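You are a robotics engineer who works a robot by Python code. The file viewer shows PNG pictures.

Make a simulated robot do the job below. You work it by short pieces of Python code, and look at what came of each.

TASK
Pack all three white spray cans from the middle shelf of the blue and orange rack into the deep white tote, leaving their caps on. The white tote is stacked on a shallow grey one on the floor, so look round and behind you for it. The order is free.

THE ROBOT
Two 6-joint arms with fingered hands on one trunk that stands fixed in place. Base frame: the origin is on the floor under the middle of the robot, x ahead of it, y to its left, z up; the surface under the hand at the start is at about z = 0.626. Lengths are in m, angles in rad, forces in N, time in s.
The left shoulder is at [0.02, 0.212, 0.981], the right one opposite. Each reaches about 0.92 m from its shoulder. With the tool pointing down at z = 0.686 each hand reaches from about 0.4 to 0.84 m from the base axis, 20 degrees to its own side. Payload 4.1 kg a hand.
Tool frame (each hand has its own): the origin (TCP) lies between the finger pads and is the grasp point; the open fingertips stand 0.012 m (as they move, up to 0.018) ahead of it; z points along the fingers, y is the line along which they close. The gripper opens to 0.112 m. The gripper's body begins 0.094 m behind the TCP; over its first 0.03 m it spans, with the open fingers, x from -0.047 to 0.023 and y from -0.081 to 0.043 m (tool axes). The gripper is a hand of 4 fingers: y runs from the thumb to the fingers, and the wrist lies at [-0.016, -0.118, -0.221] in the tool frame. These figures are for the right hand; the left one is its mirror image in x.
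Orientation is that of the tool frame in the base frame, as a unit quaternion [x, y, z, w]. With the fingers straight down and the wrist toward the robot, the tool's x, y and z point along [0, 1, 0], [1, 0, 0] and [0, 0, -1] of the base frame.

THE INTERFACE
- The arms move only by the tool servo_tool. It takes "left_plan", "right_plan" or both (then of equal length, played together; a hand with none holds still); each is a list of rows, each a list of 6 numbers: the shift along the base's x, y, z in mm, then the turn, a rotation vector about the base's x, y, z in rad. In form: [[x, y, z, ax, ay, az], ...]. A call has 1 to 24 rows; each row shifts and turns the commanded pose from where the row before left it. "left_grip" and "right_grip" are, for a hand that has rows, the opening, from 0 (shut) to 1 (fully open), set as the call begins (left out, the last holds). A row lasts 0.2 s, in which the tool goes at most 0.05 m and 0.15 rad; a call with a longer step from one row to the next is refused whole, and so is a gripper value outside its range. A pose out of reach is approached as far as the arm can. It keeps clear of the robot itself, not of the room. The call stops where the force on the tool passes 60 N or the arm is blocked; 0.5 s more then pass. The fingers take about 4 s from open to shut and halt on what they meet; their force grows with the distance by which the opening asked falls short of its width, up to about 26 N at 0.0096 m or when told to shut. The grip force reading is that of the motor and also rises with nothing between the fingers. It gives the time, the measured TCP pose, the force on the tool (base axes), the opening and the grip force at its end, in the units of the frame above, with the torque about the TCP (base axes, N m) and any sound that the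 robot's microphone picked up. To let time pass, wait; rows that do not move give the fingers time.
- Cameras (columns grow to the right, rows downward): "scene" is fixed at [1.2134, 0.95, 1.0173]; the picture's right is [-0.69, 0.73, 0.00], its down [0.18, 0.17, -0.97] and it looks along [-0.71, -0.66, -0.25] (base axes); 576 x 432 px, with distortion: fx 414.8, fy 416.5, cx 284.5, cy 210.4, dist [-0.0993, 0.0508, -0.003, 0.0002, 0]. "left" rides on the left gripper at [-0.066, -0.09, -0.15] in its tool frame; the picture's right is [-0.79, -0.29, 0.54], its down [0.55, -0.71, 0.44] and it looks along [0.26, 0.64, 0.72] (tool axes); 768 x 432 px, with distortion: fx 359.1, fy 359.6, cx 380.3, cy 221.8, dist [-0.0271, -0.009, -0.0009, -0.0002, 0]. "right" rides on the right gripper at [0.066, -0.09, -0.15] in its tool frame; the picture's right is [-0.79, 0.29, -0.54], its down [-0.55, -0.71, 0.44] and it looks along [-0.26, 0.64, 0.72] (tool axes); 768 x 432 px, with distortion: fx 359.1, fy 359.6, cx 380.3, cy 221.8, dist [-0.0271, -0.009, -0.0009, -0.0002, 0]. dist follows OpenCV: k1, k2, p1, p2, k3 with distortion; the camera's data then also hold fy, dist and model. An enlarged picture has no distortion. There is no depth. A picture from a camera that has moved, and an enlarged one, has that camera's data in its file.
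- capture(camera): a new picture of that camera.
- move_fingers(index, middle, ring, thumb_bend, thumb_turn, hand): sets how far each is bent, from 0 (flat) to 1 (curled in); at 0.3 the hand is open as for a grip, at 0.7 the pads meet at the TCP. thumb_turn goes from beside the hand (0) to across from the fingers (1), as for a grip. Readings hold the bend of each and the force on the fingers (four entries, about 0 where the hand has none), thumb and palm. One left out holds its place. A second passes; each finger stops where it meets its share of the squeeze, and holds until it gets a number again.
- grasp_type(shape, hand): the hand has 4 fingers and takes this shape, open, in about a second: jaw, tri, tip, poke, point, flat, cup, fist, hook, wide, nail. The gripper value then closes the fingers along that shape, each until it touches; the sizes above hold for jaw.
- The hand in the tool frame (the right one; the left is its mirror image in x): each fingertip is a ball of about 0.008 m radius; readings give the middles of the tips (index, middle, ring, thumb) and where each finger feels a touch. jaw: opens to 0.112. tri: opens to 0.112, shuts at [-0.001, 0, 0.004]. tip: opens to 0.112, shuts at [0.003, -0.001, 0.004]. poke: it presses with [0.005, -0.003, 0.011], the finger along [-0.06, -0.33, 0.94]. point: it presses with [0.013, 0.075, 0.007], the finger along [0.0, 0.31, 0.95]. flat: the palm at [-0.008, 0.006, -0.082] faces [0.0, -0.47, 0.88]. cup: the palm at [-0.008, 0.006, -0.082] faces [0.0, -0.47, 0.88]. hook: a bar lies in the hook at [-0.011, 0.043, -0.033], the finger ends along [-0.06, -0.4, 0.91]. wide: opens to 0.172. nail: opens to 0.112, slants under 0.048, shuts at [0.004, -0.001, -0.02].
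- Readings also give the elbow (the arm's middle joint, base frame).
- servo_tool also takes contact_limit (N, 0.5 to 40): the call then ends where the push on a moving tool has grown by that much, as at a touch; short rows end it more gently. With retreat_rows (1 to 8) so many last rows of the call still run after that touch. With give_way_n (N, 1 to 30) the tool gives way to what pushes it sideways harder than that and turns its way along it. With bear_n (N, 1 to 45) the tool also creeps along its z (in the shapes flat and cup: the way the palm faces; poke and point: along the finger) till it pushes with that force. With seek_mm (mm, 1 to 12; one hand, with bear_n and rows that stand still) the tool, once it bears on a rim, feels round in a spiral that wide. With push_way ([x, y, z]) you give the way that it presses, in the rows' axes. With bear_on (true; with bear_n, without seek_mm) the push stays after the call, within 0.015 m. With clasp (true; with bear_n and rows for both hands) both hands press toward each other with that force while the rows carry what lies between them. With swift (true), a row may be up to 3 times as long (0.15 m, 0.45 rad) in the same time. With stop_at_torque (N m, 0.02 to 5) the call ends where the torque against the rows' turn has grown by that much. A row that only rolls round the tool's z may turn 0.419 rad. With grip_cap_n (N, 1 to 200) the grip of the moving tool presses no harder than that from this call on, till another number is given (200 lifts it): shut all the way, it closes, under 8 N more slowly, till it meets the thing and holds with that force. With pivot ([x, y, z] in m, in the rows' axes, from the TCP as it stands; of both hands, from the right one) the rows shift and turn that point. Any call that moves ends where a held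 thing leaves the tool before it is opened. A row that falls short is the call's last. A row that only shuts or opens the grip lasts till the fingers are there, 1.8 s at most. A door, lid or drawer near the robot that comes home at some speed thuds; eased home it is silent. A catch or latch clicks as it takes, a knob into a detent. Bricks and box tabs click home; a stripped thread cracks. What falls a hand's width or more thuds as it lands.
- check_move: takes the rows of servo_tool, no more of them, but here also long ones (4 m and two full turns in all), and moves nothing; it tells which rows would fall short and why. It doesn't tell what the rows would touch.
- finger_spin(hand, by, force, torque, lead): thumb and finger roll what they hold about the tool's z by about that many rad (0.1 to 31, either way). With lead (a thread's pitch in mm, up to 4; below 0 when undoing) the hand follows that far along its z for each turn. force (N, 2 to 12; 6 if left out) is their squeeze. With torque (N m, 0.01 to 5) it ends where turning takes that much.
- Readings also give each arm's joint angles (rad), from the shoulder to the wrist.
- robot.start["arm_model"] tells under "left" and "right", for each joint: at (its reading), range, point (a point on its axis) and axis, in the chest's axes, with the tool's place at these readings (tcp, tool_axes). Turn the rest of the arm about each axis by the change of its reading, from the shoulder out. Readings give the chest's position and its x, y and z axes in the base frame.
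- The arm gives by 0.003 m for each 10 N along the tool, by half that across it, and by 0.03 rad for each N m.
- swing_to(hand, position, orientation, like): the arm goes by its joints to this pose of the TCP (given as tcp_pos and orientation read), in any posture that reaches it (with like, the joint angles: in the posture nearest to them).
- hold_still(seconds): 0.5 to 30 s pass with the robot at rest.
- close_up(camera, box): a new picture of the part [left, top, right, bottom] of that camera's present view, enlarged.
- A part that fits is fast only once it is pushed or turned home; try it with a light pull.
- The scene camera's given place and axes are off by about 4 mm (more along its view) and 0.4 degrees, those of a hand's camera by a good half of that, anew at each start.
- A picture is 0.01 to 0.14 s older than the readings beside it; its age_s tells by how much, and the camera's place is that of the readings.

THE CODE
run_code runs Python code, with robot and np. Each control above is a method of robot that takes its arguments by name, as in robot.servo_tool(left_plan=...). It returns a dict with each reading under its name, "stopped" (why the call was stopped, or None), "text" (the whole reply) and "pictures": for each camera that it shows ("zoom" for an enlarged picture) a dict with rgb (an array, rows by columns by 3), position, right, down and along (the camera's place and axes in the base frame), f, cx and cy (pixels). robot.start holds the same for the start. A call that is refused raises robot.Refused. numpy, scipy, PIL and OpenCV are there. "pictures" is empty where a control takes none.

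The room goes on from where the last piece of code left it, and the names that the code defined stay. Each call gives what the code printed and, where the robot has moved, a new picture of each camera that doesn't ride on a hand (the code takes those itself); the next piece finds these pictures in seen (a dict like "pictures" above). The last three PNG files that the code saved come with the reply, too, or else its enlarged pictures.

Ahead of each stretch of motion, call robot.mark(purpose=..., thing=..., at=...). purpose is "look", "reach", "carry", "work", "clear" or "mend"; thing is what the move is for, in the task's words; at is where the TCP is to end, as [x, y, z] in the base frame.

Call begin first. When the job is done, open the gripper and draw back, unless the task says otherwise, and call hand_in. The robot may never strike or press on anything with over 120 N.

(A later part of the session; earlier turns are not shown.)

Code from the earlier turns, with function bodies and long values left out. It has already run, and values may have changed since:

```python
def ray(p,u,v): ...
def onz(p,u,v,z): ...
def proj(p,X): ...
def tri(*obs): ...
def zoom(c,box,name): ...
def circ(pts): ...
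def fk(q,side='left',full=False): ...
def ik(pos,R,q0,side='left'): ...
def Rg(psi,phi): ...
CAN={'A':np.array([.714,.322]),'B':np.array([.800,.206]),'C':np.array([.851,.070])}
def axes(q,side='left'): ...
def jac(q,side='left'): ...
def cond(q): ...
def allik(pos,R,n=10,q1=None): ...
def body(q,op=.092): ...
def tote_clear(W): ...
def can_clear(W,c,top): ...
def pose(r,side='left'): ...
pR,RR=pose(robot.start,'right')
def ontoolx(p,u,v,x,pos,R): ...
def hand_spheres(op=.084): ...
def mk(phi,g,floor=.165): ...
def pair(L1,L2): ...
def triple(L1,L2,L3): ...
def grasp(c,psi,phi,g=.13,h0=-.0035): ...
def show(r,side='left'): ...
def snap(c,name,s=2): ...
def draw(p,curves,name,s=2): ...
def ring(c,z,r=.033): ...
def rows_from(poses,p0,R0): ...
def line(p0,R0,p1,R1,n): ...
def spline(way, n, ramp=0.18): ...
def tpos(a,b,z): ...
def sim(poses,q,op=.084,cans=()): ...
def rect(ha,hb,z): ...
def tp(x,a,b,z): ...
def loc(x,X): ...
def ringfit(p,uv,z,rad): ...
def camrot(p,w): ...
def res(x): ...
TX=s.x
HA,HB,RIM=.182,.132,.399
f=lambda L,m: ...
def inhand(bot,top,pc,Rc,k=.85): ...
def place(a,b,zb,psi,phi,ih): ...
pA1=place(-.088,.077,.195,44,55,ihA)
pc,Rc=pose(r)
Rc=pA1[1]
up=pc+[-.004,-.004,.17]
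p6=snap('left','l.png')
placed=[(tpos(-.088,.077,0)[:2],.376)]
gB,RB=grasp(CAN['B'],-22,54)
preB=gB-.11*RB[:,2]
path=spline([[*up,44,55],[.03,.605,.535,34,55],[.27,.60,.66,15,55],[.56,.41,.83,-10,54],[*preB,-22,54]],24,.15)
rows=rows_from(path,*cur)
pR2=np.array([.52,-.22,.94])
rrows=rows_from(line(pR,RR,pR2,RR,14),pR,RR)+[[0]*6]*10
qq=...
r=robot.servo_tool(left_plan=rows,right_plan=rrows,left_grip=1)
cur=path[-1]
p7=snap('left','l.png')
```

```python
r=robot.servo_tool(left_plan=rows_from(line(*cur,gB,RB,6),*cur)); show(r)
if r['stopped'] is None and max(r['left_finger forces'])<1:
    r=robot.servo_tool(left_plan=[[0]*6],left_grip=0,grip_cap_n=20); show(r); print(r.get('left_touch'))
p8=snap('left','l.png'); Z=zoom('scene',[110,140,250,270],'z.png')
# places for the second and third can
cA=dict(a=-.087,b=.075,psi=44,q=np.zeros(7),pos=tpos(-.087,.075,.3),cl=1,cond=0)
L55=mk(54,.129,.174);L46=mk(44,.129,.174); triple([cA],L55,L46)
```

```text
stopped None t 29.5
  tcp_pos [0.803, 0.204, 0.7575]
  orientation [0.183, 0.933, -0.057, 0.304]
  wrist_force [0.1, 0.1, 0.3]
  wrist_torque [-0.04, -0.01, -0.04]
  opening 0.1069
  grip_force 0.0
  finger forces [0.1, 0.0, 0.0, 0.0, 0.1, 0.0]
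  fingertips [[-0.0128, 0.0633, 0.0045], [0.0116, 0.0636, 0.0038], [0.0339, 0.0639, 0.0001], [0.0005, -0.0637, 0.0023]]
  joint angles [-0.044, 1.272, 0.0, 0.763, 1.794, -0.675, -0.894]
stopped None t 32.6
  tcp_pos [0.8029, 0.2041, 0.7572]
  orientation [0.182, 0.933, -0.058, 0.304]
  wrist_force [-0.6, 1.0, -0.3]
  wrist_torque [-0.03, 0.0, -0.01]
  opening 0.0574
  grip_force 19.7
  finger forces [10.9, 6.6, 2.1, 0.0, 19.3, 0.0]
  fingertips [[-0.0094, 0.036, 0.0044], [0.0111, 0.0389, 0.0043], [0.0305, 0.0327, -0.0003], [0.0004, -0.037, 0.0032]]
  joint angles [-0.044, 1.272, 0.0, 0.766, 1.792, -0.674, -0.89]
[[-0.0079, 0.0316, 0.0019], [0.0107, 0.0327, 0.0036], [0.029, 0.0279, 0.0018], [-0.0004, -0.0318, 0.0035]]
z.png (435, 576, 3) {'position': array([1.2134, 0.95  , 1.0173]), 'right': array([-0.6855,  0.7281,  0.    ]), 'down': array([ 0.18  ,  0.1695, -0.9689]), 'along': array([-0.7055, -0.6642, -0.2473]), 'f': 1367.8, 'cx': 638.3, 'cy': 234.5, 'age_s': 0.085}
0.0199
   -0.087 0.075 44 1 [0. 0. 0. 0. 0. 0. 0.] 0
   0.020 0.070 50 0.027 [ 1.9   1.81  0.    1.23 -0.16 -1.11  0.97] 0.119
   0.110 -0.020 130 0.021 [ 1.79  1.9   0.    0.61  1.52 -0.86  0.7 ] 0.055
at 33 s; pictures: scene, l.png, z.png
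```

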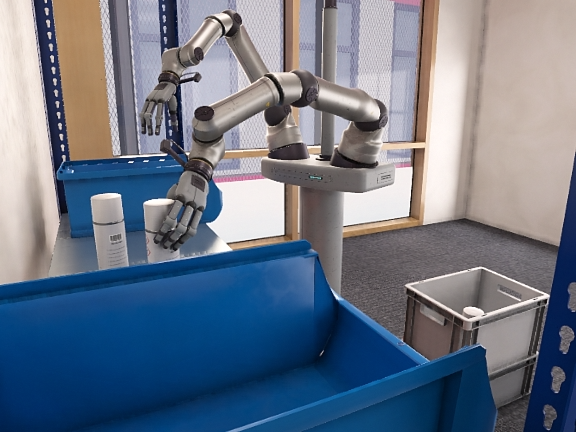

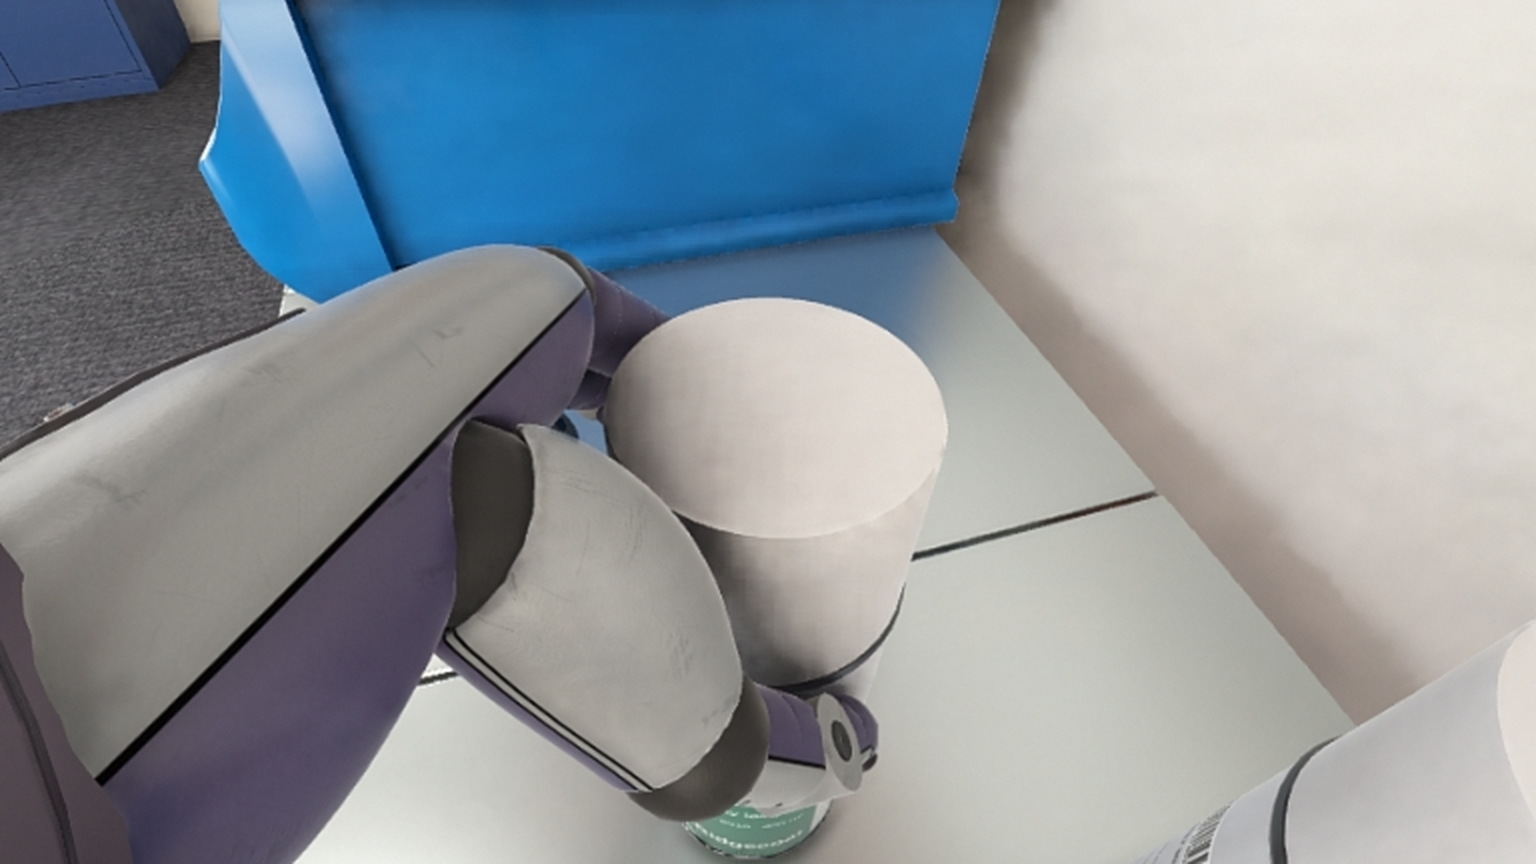

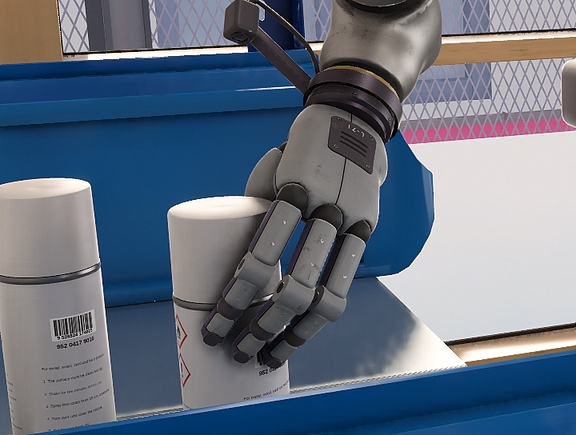

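```python
hov=tpos(.02,.072,.556)
path=spline([[*gB,-22,54],[.785,.218,.795,-21,54],[.58,.43,.80,-4,54],[.27,.635,.67,18,54],[.03,.67,.595,35,54],[*hov,47,54]],24,.18)
sim(path,np.array(r['left_joint angles']),.084,[(CAN['C'],.828)])
rows=rows_from(path,gB,RB); print(np.linalg.norm(np.array(rows)[:,:3],axis=1).round(0))
t=robot.check_move(left_plan=rows)['text'];print(t)
if t.startswith('every row is in reach'):
    robot.mark(purpose='carry',thing='second white spray can',at=tpos(.02,.074,.304).tolist())
    r=robot.servo_tool(left_plan=rows,swift=True); show(r); cur=path[-1]
    p9=snap('left','l.png'); pc,Rc=pose(r)
    draw(p9,[rect(HA,HB,.3985),ring(placed[0][0],.375,.0315)],'l.png'); Za=zoom('left',[330,370,440,432],'za.png')
```

```text
[0.797 0.209 0.771] [-0.05  1.22  0.82  1.79 -0.68 -0.87] 0.0 0.058 tote 0.817 [np.float64(0.075)]
[0.785 0.218 0.795] [-0.06  1.14  0.92  1.77 -0.69 -0.84] 0.0 0.062 tote 0.831 [np.float64(0.089)]
[0.763 0.238 0.821] [-0.05  1.03  1.06  1.72 -0.71 -0.77] 0.0 0.066 tote 0.833 [np.float64(0.117)]
[0.729 0.272 0.837] [-0.03  0.92  1.24  1.64 -0.72 -0.65] 0.0 0.069 tote 0.808 [np.float64(0.162)]
[0.689 0.315 0.837] [ 0.01  0.82  1.41  1.53 -0.73 -0.49] 0.0 0.07 tote 0.763 [np.float64(0.219)]
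[0.649 0.358 0.827] [ 0.07  0.76  1.57  1.41 -0.74 -0.33] 0.0 0.07 tote 0.713 [np.float64(0.275)]
[0.61  0.4   0.813] [ 0.14  0.71  1.7   1.28 -0.75 -0.17] 0.0 0.07 tote 0.662 [np.float64(0.331)]
[0.57  0.44  0.795] [ 0.22  0.69  1.82  1.15 -0.77 -0.01] 0.0 0.07 tote 0.612 [np.float64(0.385)]
[0.528 0.479 0.777] [ 0.31  0.67  1.92  1.01 -0.79  0.14] 0.0 0.072 tote 0.562 [np.float64(0.433)]
[0.485 0.515 0.758] [ 0.41  0.67  2.01  0.87 -0.83  0.28] 0.0 0.076 tote 0.512 [np.float64(0.479)]
[0.44  0.549 0.739] [ 0.51  0.68  2.09  0.75 -0.88  0.41] 0.0 0.081 tote 0.463 [np.float64(0.515)]
[0.393 0.579 0.719] [ 0.63  0.7   2.16  0.62 -0.95  0.52] 0.0 0.087 tote 0.413 [np.float64(0.553)]
[0.344 0.605 0.699] [ 0.75  0.73  2.21  0.51 -1.01  0.62] 0.0 0.094 tote 0.364 [np.float64(0.593)]
[0.292 0.627 0.678] [ 0.87  0.77  2.25  0.41 -1.09  0.69] 0.0 0.101 tote 0.317 [np.float64(0.635)]
[0.239 0.645 0.659] [ 1.01  0.81  2.28  0.32 -1.15  0.75] 0.0 0.107 tote 0.274 [np.float64(0.677)]
[0.185 0.659 0.64 ] [ 1.14  0.85  2.29  0.24 -1.21  0.79] 0.0 0.112 tote 0.237 [np.float64(0.718)]
[0.129 0.668 0.622] [ 1.27  0.9   2.29  0.16 -1.26  0.83] 0.0 0.117 tote 0.21 [np.float64(0.759)]
[0.072 0.671 0.606] [ 1.4   0.95  2.28  0.08 -1.31  0.85] 0.0 0.123 tote 0.187 [np.float64(0.799)]
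[0.014 0.669 0.591] [ 1.54  0.99  2.27  0.   -1.34  0.87] 0.0 0.128 tote 0.165 [np.float64(0.839)]
[-0.043  0.659  0.579] [ 1.68  1.04  2.26 -0.08 -1.37  0.88] 0.0 0.132 tote 0.148 [np.float64(0.876)]
[-0.091  0.648  0.57 ] [ 1.8   1.07  2.24 -0.16 -1.39  0.88] 0.0 0.132 tote 0.139 [np.float64(0.908)]
[-0.129  0.638  0.563] [ 1.89  1.1   2.22 -0.22 -1.39  0.88] 0.0 0.132 tote 0.137 [np.float64(0.933)]
[-0.155  0.63   0.559] [ 1.96  1.12  2.2  -0.26 -1.38  0.88] 0.0 0.133 tote 0.138 [np.float64(0.951)]
[-0.172  0.625  0.556] [ 2.    1.13  2.18 -0.29 -1.38  0.89] 0.0 0.133 tote 0.14 [np.float64(0.962)]
[17. 28. 39. 50. 59. 59. 59. 59. 59. 59. 59. 59. 59. 59. 59. 59. 59. 59. 59. 59. 50. 39. 28. 17.]
every row is in reach
left fingertips at the last pose, as now bent (base frame): [[-0.191, 0.657, 0.558], [-0.205, 0.647, 0.546], [-0.213, 0.629, 0.538], [-0.143, 0.601, 0.554]]
stopped None t 37.8
  tcp_pos [-0.1708, 0.6248, 0.5562]
  orientation [-0.38, 0.871, 0.126, 0.284]
  wrist_force [0.2, -0.4, -3.8]
  wrist_torque [0.06, -0.04, 0.0]
  opening 0.0515
  grip_force 20.5
  finger forces [7.5, 5.3, 5.8, 0.1, 17.5, 0.1]
  fingertips [[-0.0091, 0.0293, 0.0034], [0.0113, 0.0367, 0.0046], [0.0317, 0.0357, -0.0003], [-0.0004, -0.0347, 0.0032]]
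  joint angles [1.998, 1.138, 0.0, 2.178, -0.283, -1.388, 0.887]
za.png (435, 768, 3) {'position': array([-0.13  ,  0.5383,  0.7167]), 'right': array([0.8615, 0.5068, 0.0324]), 'down': array([ 0.3906, -0.6204, -0.68  ]), 'along': array([-0.3246,  0.5985, -0.7324]), 'f': 2448.8, 'cx': 351.3, 'cy': -1015.4, 'age_s': 0.097}
at 38 s; pictures: scene, l.png, za.png
```

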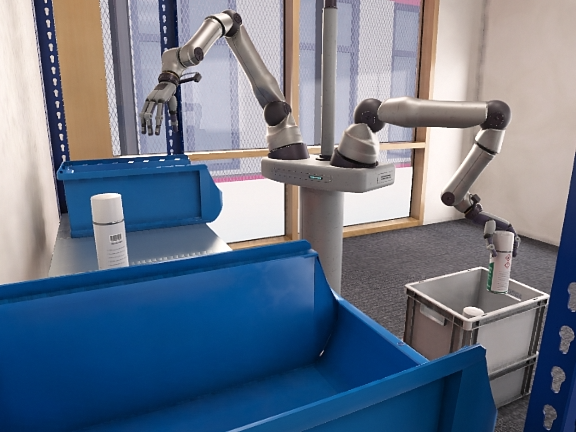

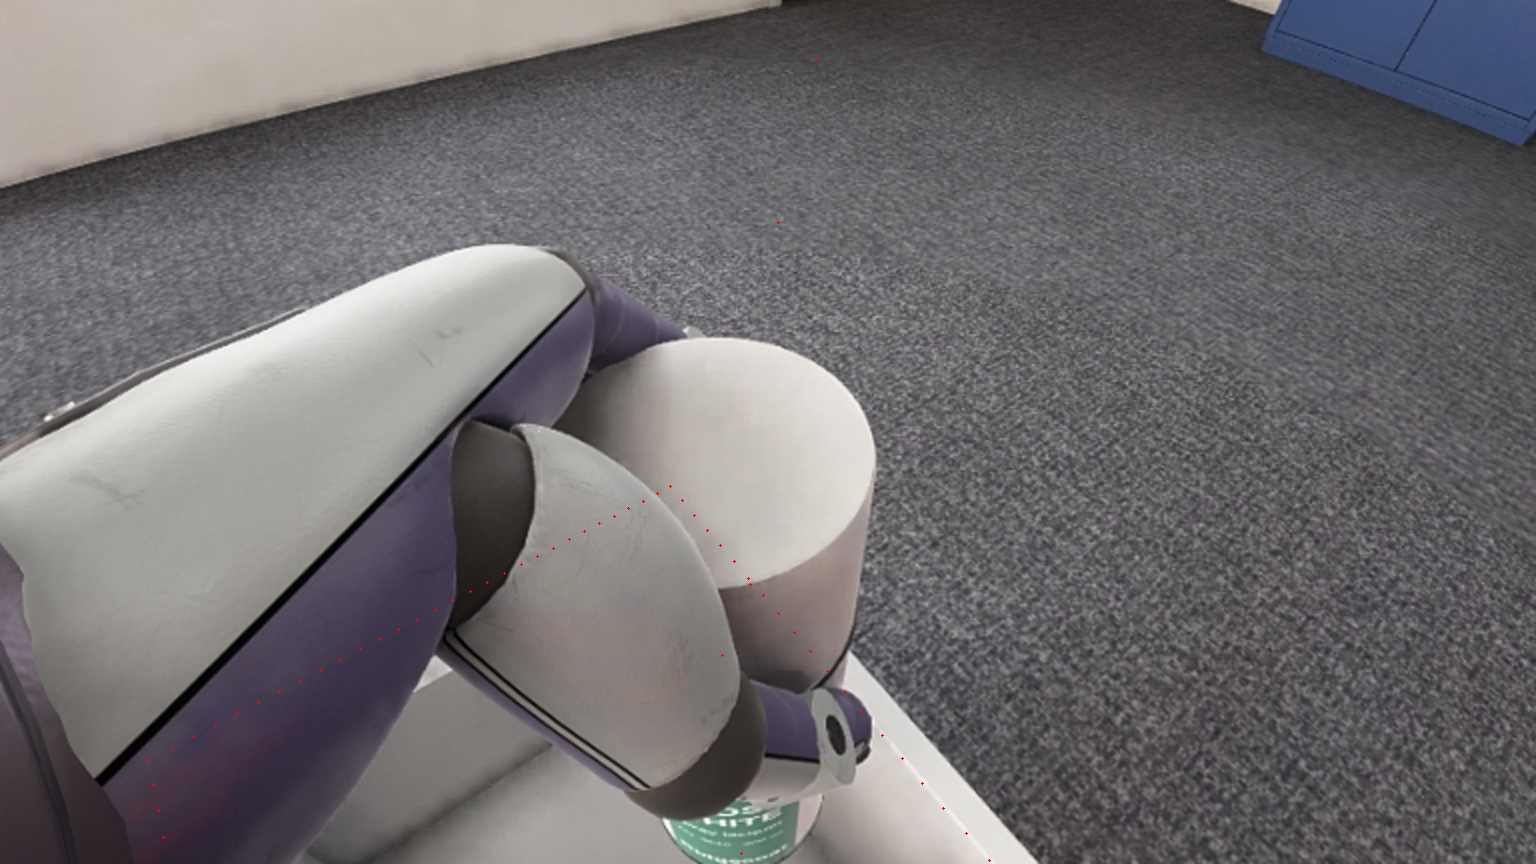

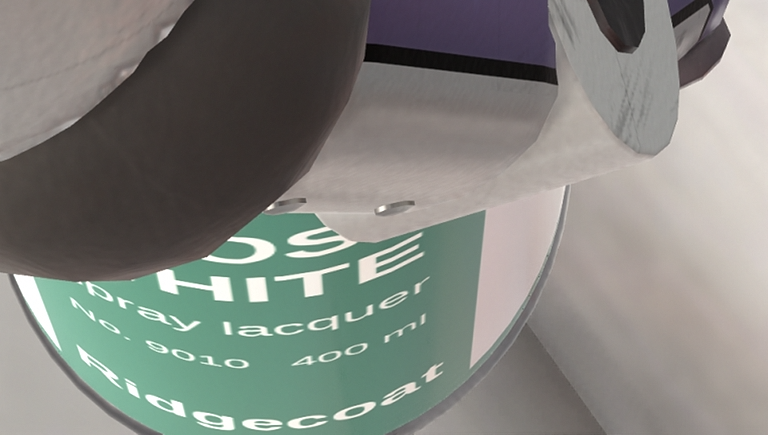

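```python
Zb=camrot(zoom('scene',[440,205,555,325],'zb.png'),TX[9:12])
cc=pc.copy()
for dz in (0,-.003):
    bot=ringfit(Za,[(10,280),(45,355),(130,432),(420,430),(500,360),(550,270),(571,190)],pc[2]-.129+dz,.033)
    top=ringfit(p9,np.array([(583,381),(640,350),(710,338),(790,353),(850,393),(875,470),(850,528),(790,573),(735,587)])/2,pc[2]+.071+dz,.0315)
    print(dz,bot,top,pc,'tilt',np.degrees((top[0]-bot[0])/.2))
draw(Zb,[ring(bot[0],pc[2]-.13),ring(top[0],pc[2]+.071,.0315),ring(placed[0][0],.375,.0315)],'zb.png'); print(r.get('left_touch'))
```

```text
zb.png (435, 576, 3) {'position': array([1.2134, 0.95  , 1.0173]), 'right': array([-0.6855,  0.7281,  0.    ]), 'down': array([ 0.18  ,  0.1695, -0.9689]), 'along': array([-0.7055, -0.6642, -0.2473]), 'f': 1444.8, 'cx': -477.5, 'cy': 18.3, 'age_s': 0.098}
0 (array([-0.1759,  0.6188]), np.float64(0.00045879653845316143)) (array([-0.1787,  0.6038]), np.float64(0.004756700705355256)) [-0.1708  0.6248  0.5562] tilt [-0.8006 -4.2876]
-0.003 (array([-0.176 ,  0.6192]), np.float64(0.0002879660088394506)) (array([-0.1797,  0.6071]), np.float64(0.0033601689957698973)) [-0.1708  0.6248  0.5562] tilt [-1.0374 -3.4708]
[[-0.0065, 0.0274, -0.0019], [0.0121, 0.0318, 0.0038], [0.03, 0.0316, 0.0015], [0.0021, -0.0298, 0.0023]]
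at 38 s; pictures: zb.png
```

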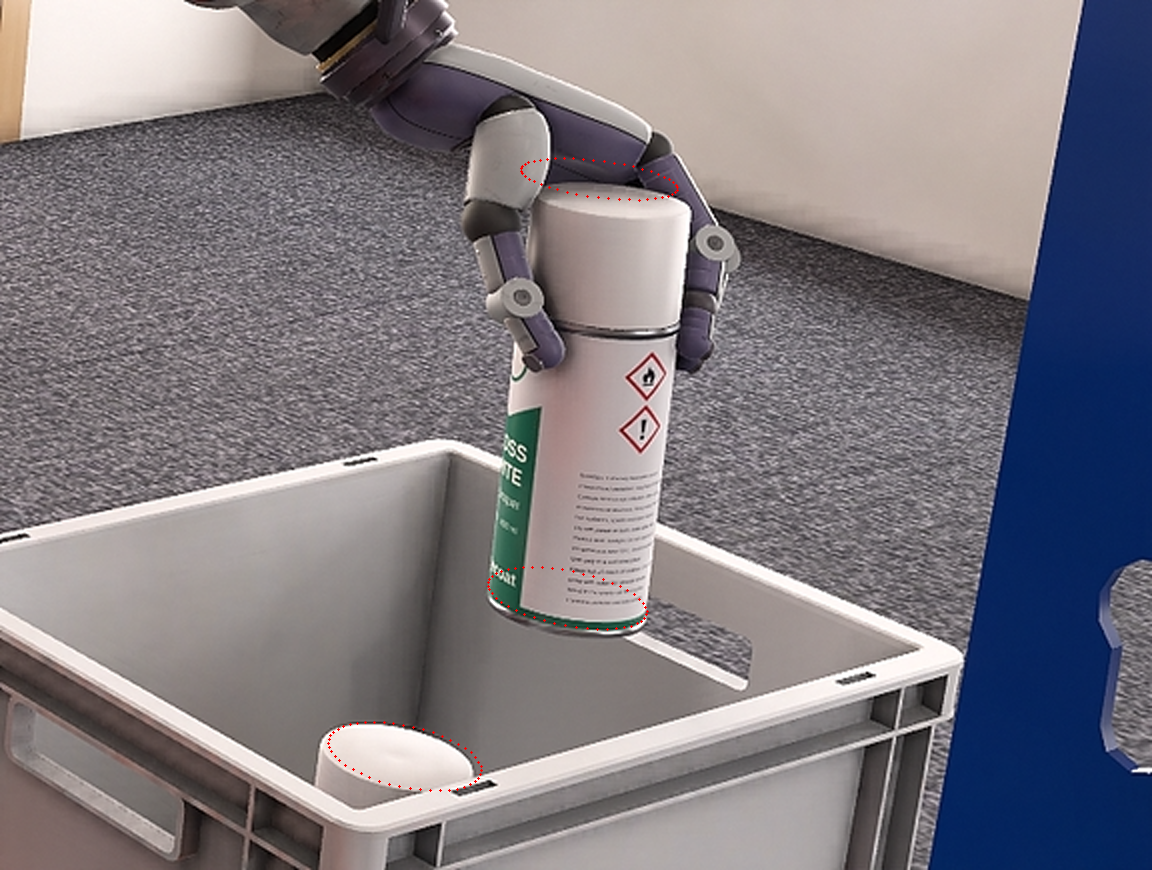

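```python
for dz in (-.006,-.010,-.008):
    bot=ringfit(Za,[(10,280),(45,355),(130,432),(420,430),(500,360),(550,270),(571,190)],pc[2]-.129+dz,.033)
    top=ringfit(p9,np.array([(583,381),(640,350),(710,338),(790,353),(850,393),(875,470),(850,528),(790,573),(735,587)])/2,pc[2]+.071+dz,.0315)
    print(dz,bot,top,pc,'tilt',np.degrees((top[0]-bot[0])/.2))
ihB=inhand(bot[0],top[0],pc,Rc); ihB=(ihB[0]+Rc.T@np.array([0,0,-.007]),ihB[1])
placed=[(tpos(-.087,.075,0)[:2],.376)]
for a,b,psi in [(.02,.068,50),(.025,.066,50),(.025,.07,55),(.03,.066,50)]:
    p,R=place(a,b,.174,psi,54,ihB); sim([(p,R)],np.array(r['left_joint angles']),.092,placed)
    cB=dict(a=a,b=b,psi=psi,q=np.zeros(7),pos=tpos(a,b,.3),cl=1,cond=0); M=pair([cB],L46)[0]; c=L46[M.argmax()]; print('   C',M.max(),c['a'],c['b'],c['psi'])
```

```text
-0.006 (array([-0.1762,  0.6197]), np.float64(0.0004154430652464)) (array([-0.1807,  0.6103]), np.float64(0.001972574975164204)) [-0.1708  0.6248  0.5562] tilt [-1.2922 -2.6909]
-0.01 (array([-0.1764,  0.6203]), np.float64(0.000693158238729702)) (array([-0.1822,  0.6144]), np.float64(0.00023348158265654173)) [-0.1708  0.6248  0.5562] tilt [-1.6546 -1.6964]
-0.008 (array([-0.1763,  0.62  ]), np.float64(0.0005529238911189949)) (array([-0.1815,  0.6123]), np.float64(0.0010570415735188417)) [-0.1708  0.6248  0.5562] tilt [-1.4705 -2.1879]
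[-0.165  0.631  0.31 ] [ 1.87  1.77  1.27 -0.11 -1.09  0.94] 0.0 0.126 tote 0.015 [np.float64(0.01)]
   C 0.020640713386606318 0.10999999999999999 -0.020000000000000004 130
[-0.171  0.631  0.31 ] [ 1.88  1.77  1.26 -0.13 -1.08  0.94] 0.0 0.124 tote 0.017 [np.float64(0.016)]
   C 0.020640713386606318 0.10999999999999999 -0.020000000000000004 130
[-0.17   0.635  0.31 ] [ 1.84  1.77  1.25 -0.01 -1.06  0.96] 0.0 0.128 tote 0.017 [np.float64(0.014)]
   C 0.020640713386606318 0.10999999999999999 -0.020000000000000004 130
[-0.175  0.633  0.31 ] [ 1.89  1.77  1.25 -0.14 -1.07  0.95] 0.0 0.122 tote 0.017 [np.float64(0.021)]
   C 0.019706408371030767 0.10999999999999999 -0.020000000000000004 130
at 38 s; pictures: none, as the robot has not moved
```

```python
ihB=inhand(bot[0],np.array([-.182,.6138]),pc,Rc); ihB=(ihB[0]+Rc.T@np.array([0,0,-.008]),ihB[1])
pB1=place(.028,.067,.188,52,54,ihB)
rows=rows_from(line(*cur,*pB1,9),*cur); t=robot.check_move(left_plan=rows+[[0,0,-25,0,0,0]])['text'];print(t)
if t.startswith('every row is in reach'):
    robot.mark(purpose='carry',thing='second white spray can',at=(pB1[0]-[0,0,.014]).tolist())
    r=robot.servo_tool(left_plan=rows); show(r)
    if r['stopped'] is None and np.linalg.norm(np.array(r['left_wrist_force'])-[0,0,-3.7])<2.5:
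        r=robot.servo_tool(left_plan=[[0,0,-3.5,0,0,0]]*8,contact_limit=3.5); show(r)
p10=snap('left','l.png'); Z=zoom('scene',[400,215,555,335],'z.png')
```

```text
every row is in reach
left fingertips at the last pose, as now bent (base frame): [[-0.19, 0.658, 0.302], [-0.207, 0.65, 0.29], [-0.218, 0.634, 0.282], [-0.144, 0.612, 0.297]]
stopped None t 40.1
  tcp_pos [-0.1721, 0.6337, 0.3245]
  orientation [-0.418, 0.86, 0.13, 0.262]
  wrist_force [0.0, 0.0, -3.1]
  wrist_torque [0.02, -0.04, 0.0]
  opening 0.0515
  grip_force 20.0
  finger forces [7.5, 5.3, 5.5, 0.1, 17.2, 0.0]
  fingertips [[-0.0092, 0.0293, 0.0034], [0.0113, 0.0367, 0.0046], [0.0317, 0.0357, -0.0003], [-0.0004, -0.0347, 0.0032]]
  joint angles [1.868, 1.728, 0.0, 1.33, -0.082, -1.108, 0.946]
stopped stopped in row 6 (left hand): the force on the tool changed by as much as was asked; the commanded pose now lies on the row's line, as far along as the tool got t 41.8
  tcp_pos [-0.1739, 0.6328, 0.3098]
  orientation [-0.418, 0.86, 0.13, 0.261]
  wrist_force [0.6, 0.9, -4.4]
  wrist_torque [0.05, 0.01, 0.01]
  opening 0.0515
  grip_force 20.3
  finger forces [7.2, 5.6, 5.4, 0.0, 16.8, 0.1]
  fingertips [[-0.0092, 0.0293, 0.0034], [0.0113, 0.0367, 0.0046], [0.0317, 0.0357, -0.0003], [-0.0004, -0.0347, 0.0032]]
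  joint angles [1.862, 1.772, 0.0, 1.25, -0.077, -1.07, 0.946]
z.png (435, 576, 3) {'position': array([1.2134, 0.95  , 1.0173]), 'right': array([-0.6855,  0.7281,  0.    ]), 'down': array([ 0.18  ,  0.1695, -0.9689]), 'along': array([-0.7055, -0.6642, -0.2473]), 'f': 1438.8, 'cx': -403.3, 'cy': -16.3, 'age_s': 0.098}
at 42 s; pictures: scene, l.png, z.png
```

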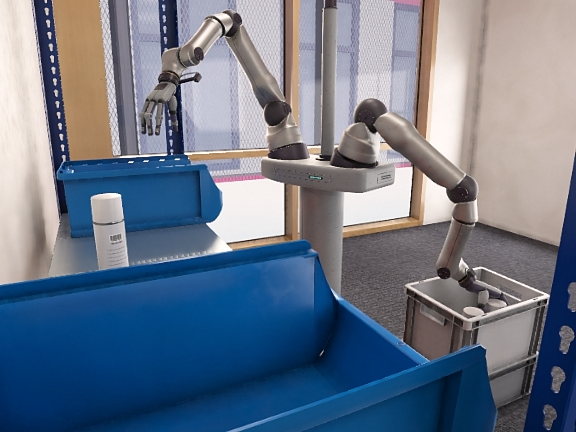

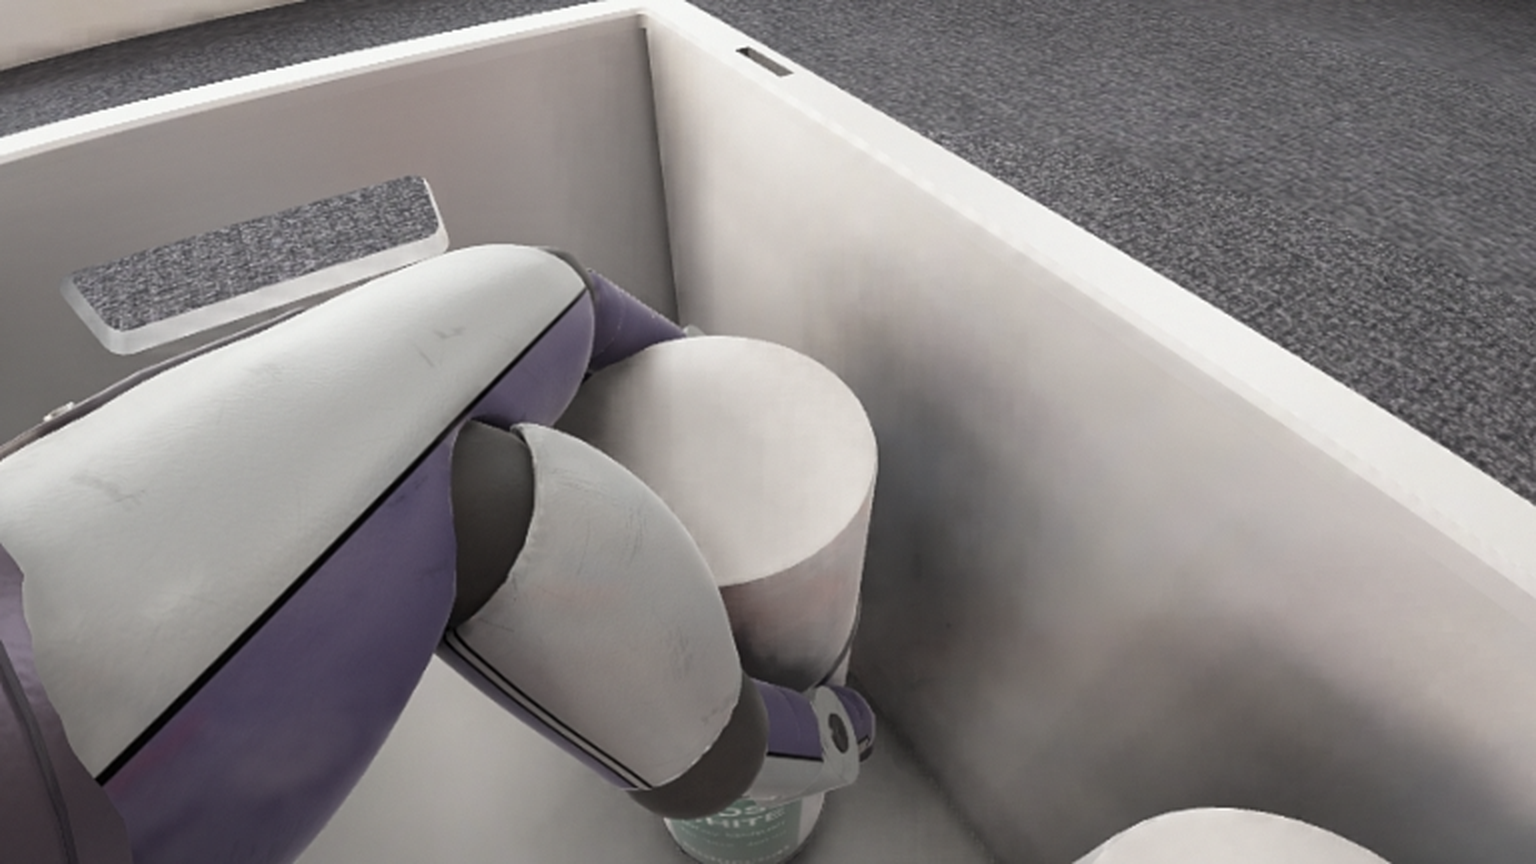

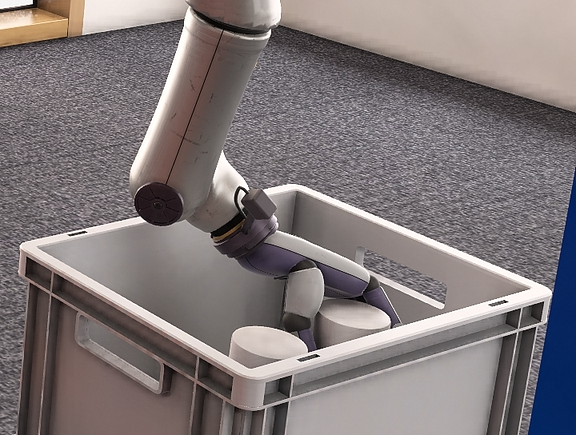

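```python
pc,_=pose(r); Rc=pB1[1]; pc=pc-[0,0,.001]
up=pc+[0,0,.165]
robot.mark(purpose='clear',thing='second white spray can',at=up.tolist())
r=robot.servo_tool(left_plan=[[0,0,-1,0,0,0]]+[[0]*6]*3,left_grip=.8); show(r)
if max(r['left_finger forces'])<.8 and r['left_opening']>.08:
    r=robot.servo_tool(left_plan=rows_from(line(pc,Rc,up,Rg(52,54),6),pc,Rc)); show(r)
    cur=(up,Rg(52,54))
p11=snap('left','l.png'); placed.append((tpos(.029,.066,0)[:2],.376))
draw(p11,[rect(HA,HB,.3985)]+[ring(c,.375,.0315) for c,_ in placed],'l.png')
Zb=camrot(zoom('scene',[400,215,555,335],'z.png'),TX[9:12]); draw(Zb,[ring(c,.375,.0315) for c,_ in placed],'z.png')
```

```text
stopped None t 43.1
  tcp_pos [-0.1739, 0.6323, 0.3102]
  orientation [-0.418, 0.86, 0.13, 0.261]
  wrist_force [-0.2, -0.2, 0.6]
  wrist_torque [0.0, 0.02, -0.02]
  opening 0.0906
  grip_force 0.1
  finger forces [0.0, 0.0, 0.1, 0.0, 0.0, 0.1]
  fingertips [[-0.0116, 0.0532, 0.0037], [0.0112, 0.0535, 0.0036], [0.0326, 0.053, 0.0], [-0.0006, -0.0542, 0.0025]]
  joint angles [1.864, 1.775, 0.0, 1.246, -0.079, -1.07, 0.946]
stopped None t 44.8
  tcp_pos [-0.1718, 0.6335, 0.4758]
  orientation [-0.418, 0.855, 0.137, 0.275]
  wrist_force [-1.9, -0.9, -1.1]
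  wrist_torque [0.0, -0.01, 0.0]
  opening 0.0884
  grip_force 0.1
  finger forces [0.1, 0.0, 0.1, 0.1, 0.0, 0.0]
  fingertips [[-0.0112, 0.0523, 0.0043], [0.0103, 0.0526, 0.0039], [0.0326, 0.053, 0.0], [-0.0006, -0.0542, 0.0025]]
  joint angles [1.913, 1.34, 0.0, 1.927, -0.131, -1.337, 0.948]
z.png (435, 576, 3) {'position': array([1.2134, 0.95  , 1.0173]), 'right': array([-0.6855,  0.7281,  0.    ]), 'down': array([ 0.18  ,  0.1695, -0.9689]), 'along': array([-0.7055, -0.6642, -0.2473]), 'f': 1438.8, 'cx': -403.3, 'cy': -16.3, 'age_s': 0.089}
at 45 s; pictures: scene, l.png, z.png
```

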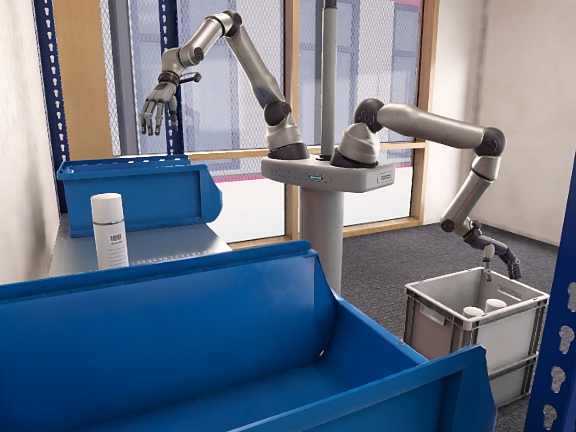

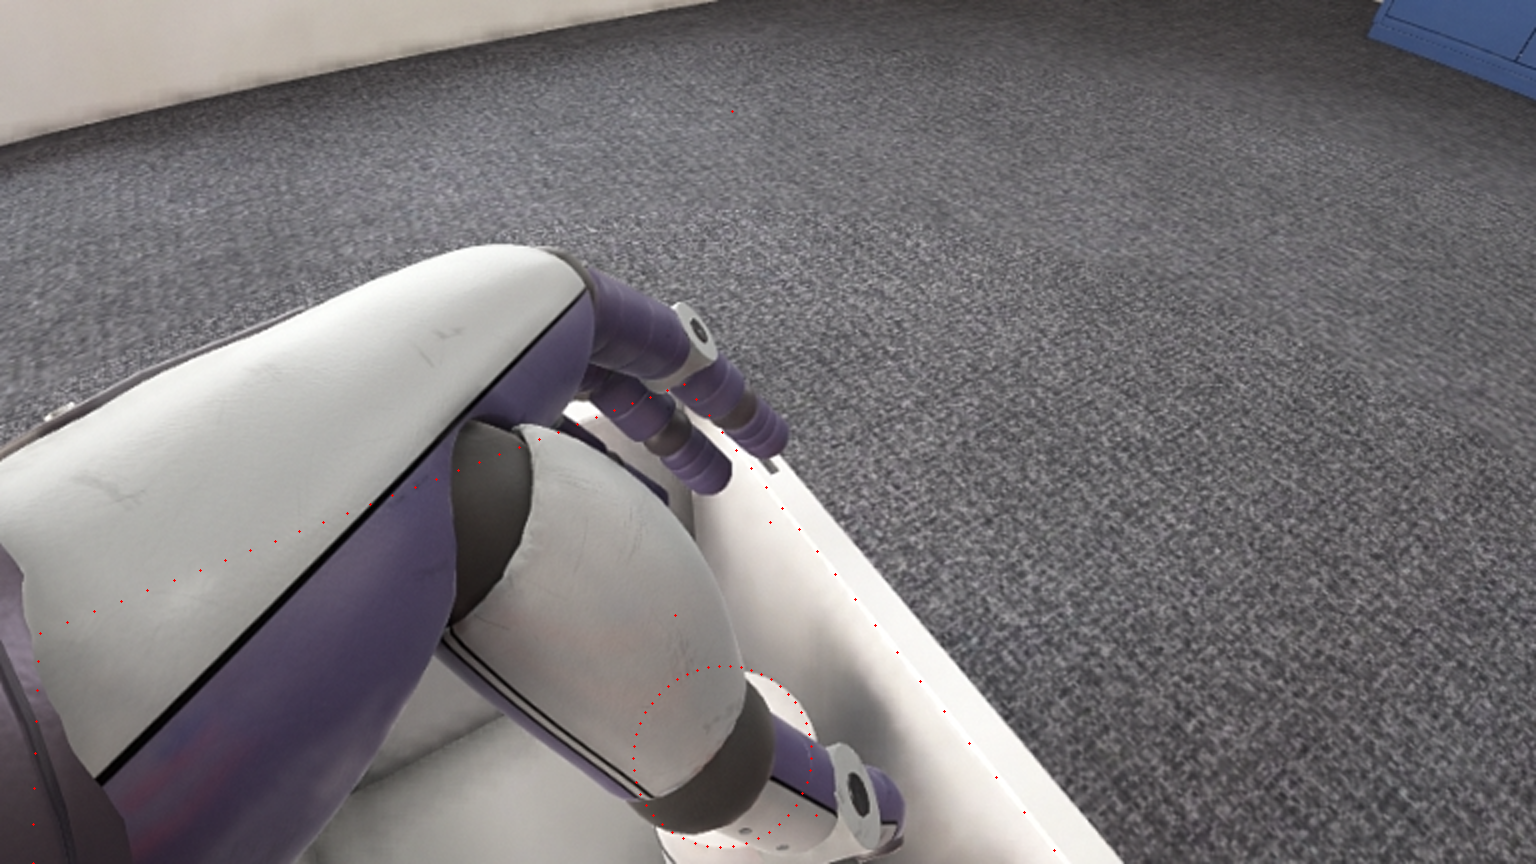

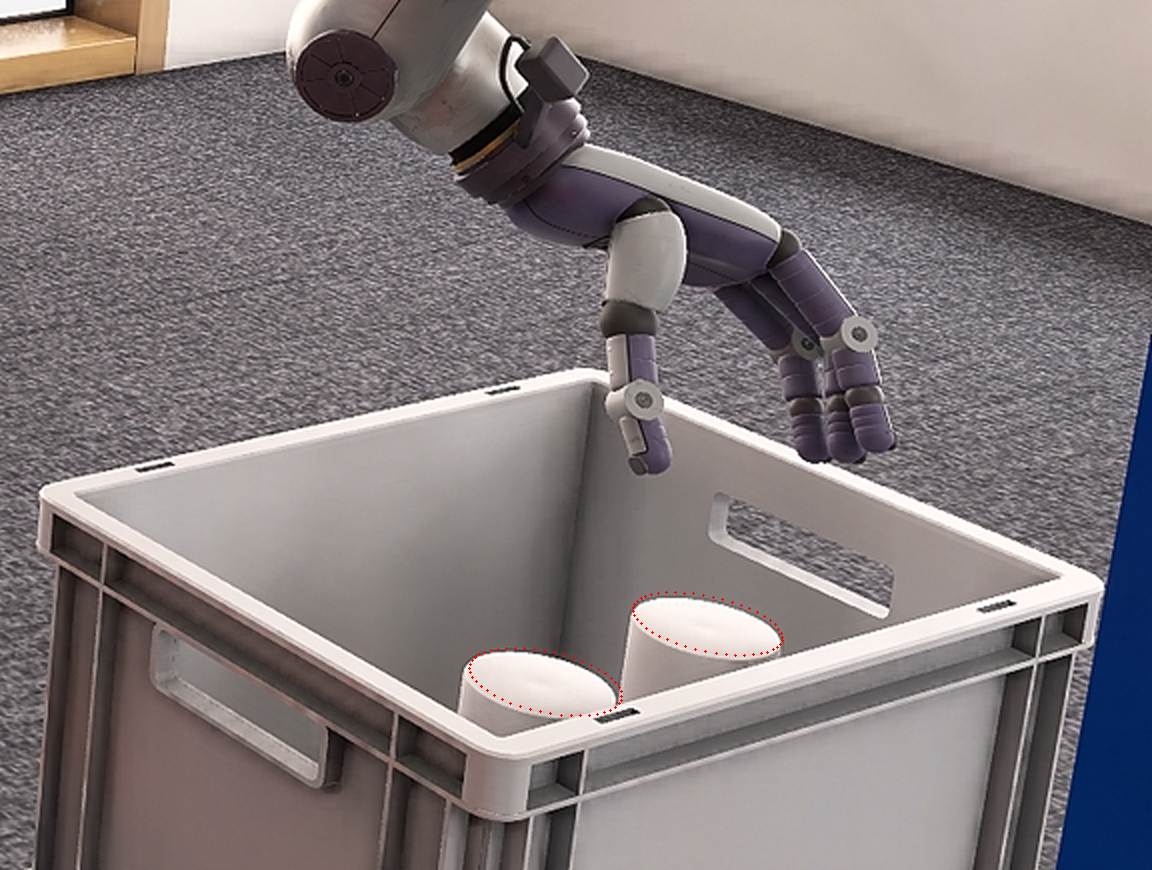

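```python
gC,RC=grasp(CAN['C'],-38,45,h0=-.002); preC=gC-.10*RC[:,2]
path=spline([[*up,52,54],[.0,.645,.55,38,54],[.27,.60,.665,15,53],[.58,.37,.82,-16,49],[*preC,-38,45]],24,.15)
q=sim(path,np.array(r['left_joint angles']),.112,[(CAN['C'],.828)])
sim(line(preC,RC,gC,RC,4),q,.112,[(CAN['C'],.828)])
rows=rows_from(path,*cur); print(np.linalg.norm(np.array(rows)[:,:3],axis=1).round(0))
print(robot.check_move(left_plan=rows)['text'])
print(robot.check_move(left_plan=rows_from(path[1::2]+line(preC,RC,gC,RC,6),*cur))['text'])
ihC=(RC.T@(np.r_[CAN['C'],.627]-gC),RC.T@np.array([0,0,1.]))
for a,b,psi in [(.11,-.02,130),(.108,-.025,130),(.105,-.025,135),(.11,-.02,125),(.10,-.025,135)]:
    sim([place(a,b,.174,psi,45,ihC)],np.array([1.79,1.9,0,.61,1.52,-.86,.7]),.09,placed)
```

```text
[-0.157  0.635  0.481] [ 1.89  1.32  1.96 -0.14 -1.35  0.94] 0.0 0.142 tote 0.069 [np.float64(0.942)]
[-0.129  0.637  0.494] [ 1.84  1.29  2.02 -0.11 -1.38  0.92] 0.0 0.141 tote 0.071 [np.float64(0.923)]
[-0.088  0.641  0.512] [ 1.76  1.24  2.1  -0.08 -1.41  0.91] 0.0 0.138 tote 0.082 [np.float64(0.895)]
[-0.035  0.644  0.535] [ 1.65  1.18  2.19 -0.03 -1.44  0.89] 0.0 0.135 tote 0.104 [np.float64(0.859)]
[0.019 0.645 0.558] [ 1.52  1.12  2.25  0.03 -1.45  0.88] 0.0 0.131 tote 0.129 [np.float64(0.822)]
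[0.073 0.643 0.58 ] [ 1.39  1.06  2.3   0.09 -1.44  0.86] 0.0 0.125 tote 0.157 [np.float64(0.785)]
[0.128 0.637 0.602] [ 1.26  1.    2.34  0.15 -1.41  0.85] 0.0 0.12 tote 0.184 [np.float64(0.748)]
[0.181 0.627 0.625] [ 1.13  0.94  2.36  0.21 -1.37  0.82] 0.0 0.115 tote 0.215 [np.float64(0.71)]
[0.234 0.613 0.648] [ 1.    0.88  2.37  0.27 -1.31  0.8 ] 0.0 0.11 tote 0.256 [np.float64(0.672)]
[0.284 0.594 0.672] [ 0.87  0.82  2.37  0.34 -1.24  0.76] 0.0 0.105 tote 0.303 [np.float64(0.634)]
[0.332 0.571 0.697] [ 0.74  0.76  2.35  0.41 -1.17  0.71] 0.0 0.1 tote 0.354 [np.float64(0.597)]
[0.378 0.545 0.723] [ 0.61  0.7   2.33  0.49 -1.09  0.65] 0.0 0.095 tote 0.406 [np.float64(0.563)]
[0.422 0.514 0.747] [ 0.49  0.66  2.29  0.57 -1.01  0.57] 0.0 0.089 tote 0.46 [np.float64(0.53)]
[0.465 0.481 0.771] [ 0.38  0.63  2.23  0.65 -0.94  0.49] 0.0 0.084 tote 0.512 [np.float64(0.479)]
[0.506 0.444 0.791] [ 0.28  0.61  2.15  0.74 -0.87  0.39] 0.0 0.078 tote 0.563 [np.float64(0.428)]
[0.546 0.405 0.809] [ 0.19  0.62  2.06  0.82 -0.8   0.29] 0.0 0.073 tote 0.613 [np.float64(0.376)]
[0.586 0.363 0.822] [ 0.1   0.65  1.96  0.91 -0.74  0.18] 0.0 0.068 tote 0.662 [np.float64(0.323)]
[0.625 0.32  0.83 ] [ 0.03  0.7   1.83  0.99 -0.69  0.08] 0.0 0.064 tote 0.705 [np.float64(0.27)]
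[0.664 0.276 0.834] [-0.02  0.76  1.69  1.07 -0.64 -0.03] 0.0 0.059 tote 0.734 [np.float64(0.217)]
[0.702 0.23  0.834] [-0.07  0.84  1.54  1.16 -0.58 -0.16] 0.0 0.054 tote 0.762 [np.float64(0.165)]
[0.738 0.186 0.832] [-0.11  0.94  1.36  1.28 -0.52 -0.32] 0.0 0.049 tote 0.79 [np.float64(0.116)]
[0.766 0.151 0.83 ] [-0.12  1.02  1.2   1.41 -0.48 -0.48] 0.0 0.045 tote 0.812 [np.float64(0.082)]
[0.785 0.127 0.828] [-0.13  1.08  1.08  1.53 -0.45 -0.63] 0.0 0.042 tote 0.828 [np.float64(0.06)]
[0.797 0.112 0.827] [-0.14  1.12  1.    1.61 -0.44 -0.72] 0.0 0.041 tote 0.837 [np.float64(0.043)]
[0.807 0.104 0.813] [-0.13  1.18  0.92  1.66 -0.43 -0.78] 0.0 0.041 tote 0.838 [np.float64(0.035)]
[0.825 0.091 0.791] [-0.13  1.28  0.76  1.77 -0.44 -0.9 ] 0.0 0.04 tote 0.822 [np.float64(0.025)]
[0.842 0.077 0.769] [-0.12  1.4   0.57  1.92 -0.45 -1.07] 0.0 0.036 tote 0.8 [np.float64(0.015)]
[0.853 0.069 0.756] [-0.11  1.5   0.39  2.06 -0.47 -1.23] 0.0 0.029 tote 0.781 [np.float64(0.008)]
[18. 31. 45. 58. 59. 59. 59. 59. 59. 59. 59. 59. 59. 59. 59. 59. 59. 59. 59. 59. 58. 45. 31. 18.]
every row is in reach
left fingertips at the last pose, as now bent (base frame): [[0.838, 0.147, 0.833], [0.827, 0.157, 0.817], [0.812, 0.168, 0.804], [0.766, 0.068, 0.826]]
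every row is in reach
left fingertips at the last pose, as now bent (base frame): [[0.894, 0.103, 0.762], [0.882, 0.113, 0.746], [0.868, 0.125, 0.733], [0.822, 0.025, 0.755]]
[-0.292  0.576  0.303] [ 1.8   1.89  0.61  1.53 -0.85  0.67] 0.0 0.055 tote 0.021 [np.float64(0.028), np.float64(0.019)]
[-0.292  0.571  0.303] [ 1.8   1.89  0.64  1.51 -0.85  0.7 ] 0.0 0.057 tote 0.016 [np.float64(0.03), np.float64(0.021)]
[-0.289  0.569  0.303] [ 1.8   1.9   0.57  1.65 -0.88  0.61] 0.0 0.053 tote 0.018 [np.float64(0.021), np.float64(0.018)]
[-0.292  0.576  0.303] [ 1.8   1.88  0.69  1.38 -0.83  0.78] 0.0 0.06 tote 0.019 [np.float64(0.038), np.float64(0.019)]
[-0.284  0.567  0.303] [ 1.79  1.89  0.59  1.65 -0.88  0.63] 0.0 0.054 tote 0.018 [np.float64(0.02), np.float64(0.016)]
at 45 s; pictures: scene
```

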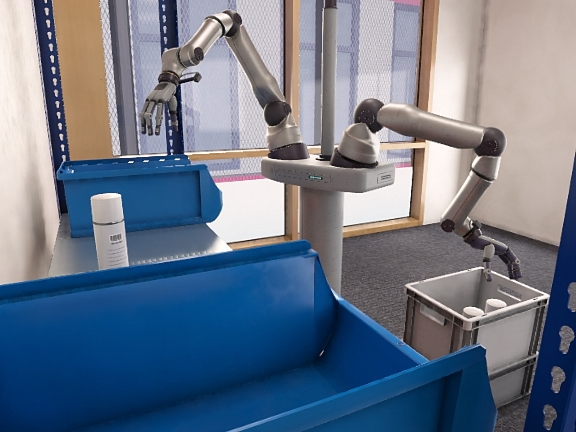

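```python
robot.mark(purpose='reach',thing='third white spray can',at=gC.tolist())
r=robot.servo_tool(left_plan=rows,left_grip=1,swift=True); show(r); cur=path[-1]
p12=snap('left','l.png'); draw(p12,[ring(CAN[c],z,rad) for c in 'C' for z,rad in ((.627,.033),(.776,.033),(.827,.0315))],'l.png')
```

```text
stopped None t 50.2
  tcp_pos [0.7978, 0.1104, 0.8273]
  orientation [0.302, 0.874, -0.127, 0.36]
  wrist_force [0.2, 0.3, -0.1]
  wrist_torque [0.02, 0.0, 0.02]
  opening 0.112
  grip_force 0.0
  finger forces [0.0, 0.0, 0.0, 0.0, 0.0, 0.1]
  fingertips [[-0.0123, 0.0629, 0.0043], [0.0113, 0.0642, 0.0036], [0.0347, 0.0644, 0.0009], [0.0002, -0.064, 0.0018]]
  joint angles [-0.133, 1.121, 0.0, 0.988, 1.642, -0.431, -0.759]
at 50 s; pictures: scene, l.png
```

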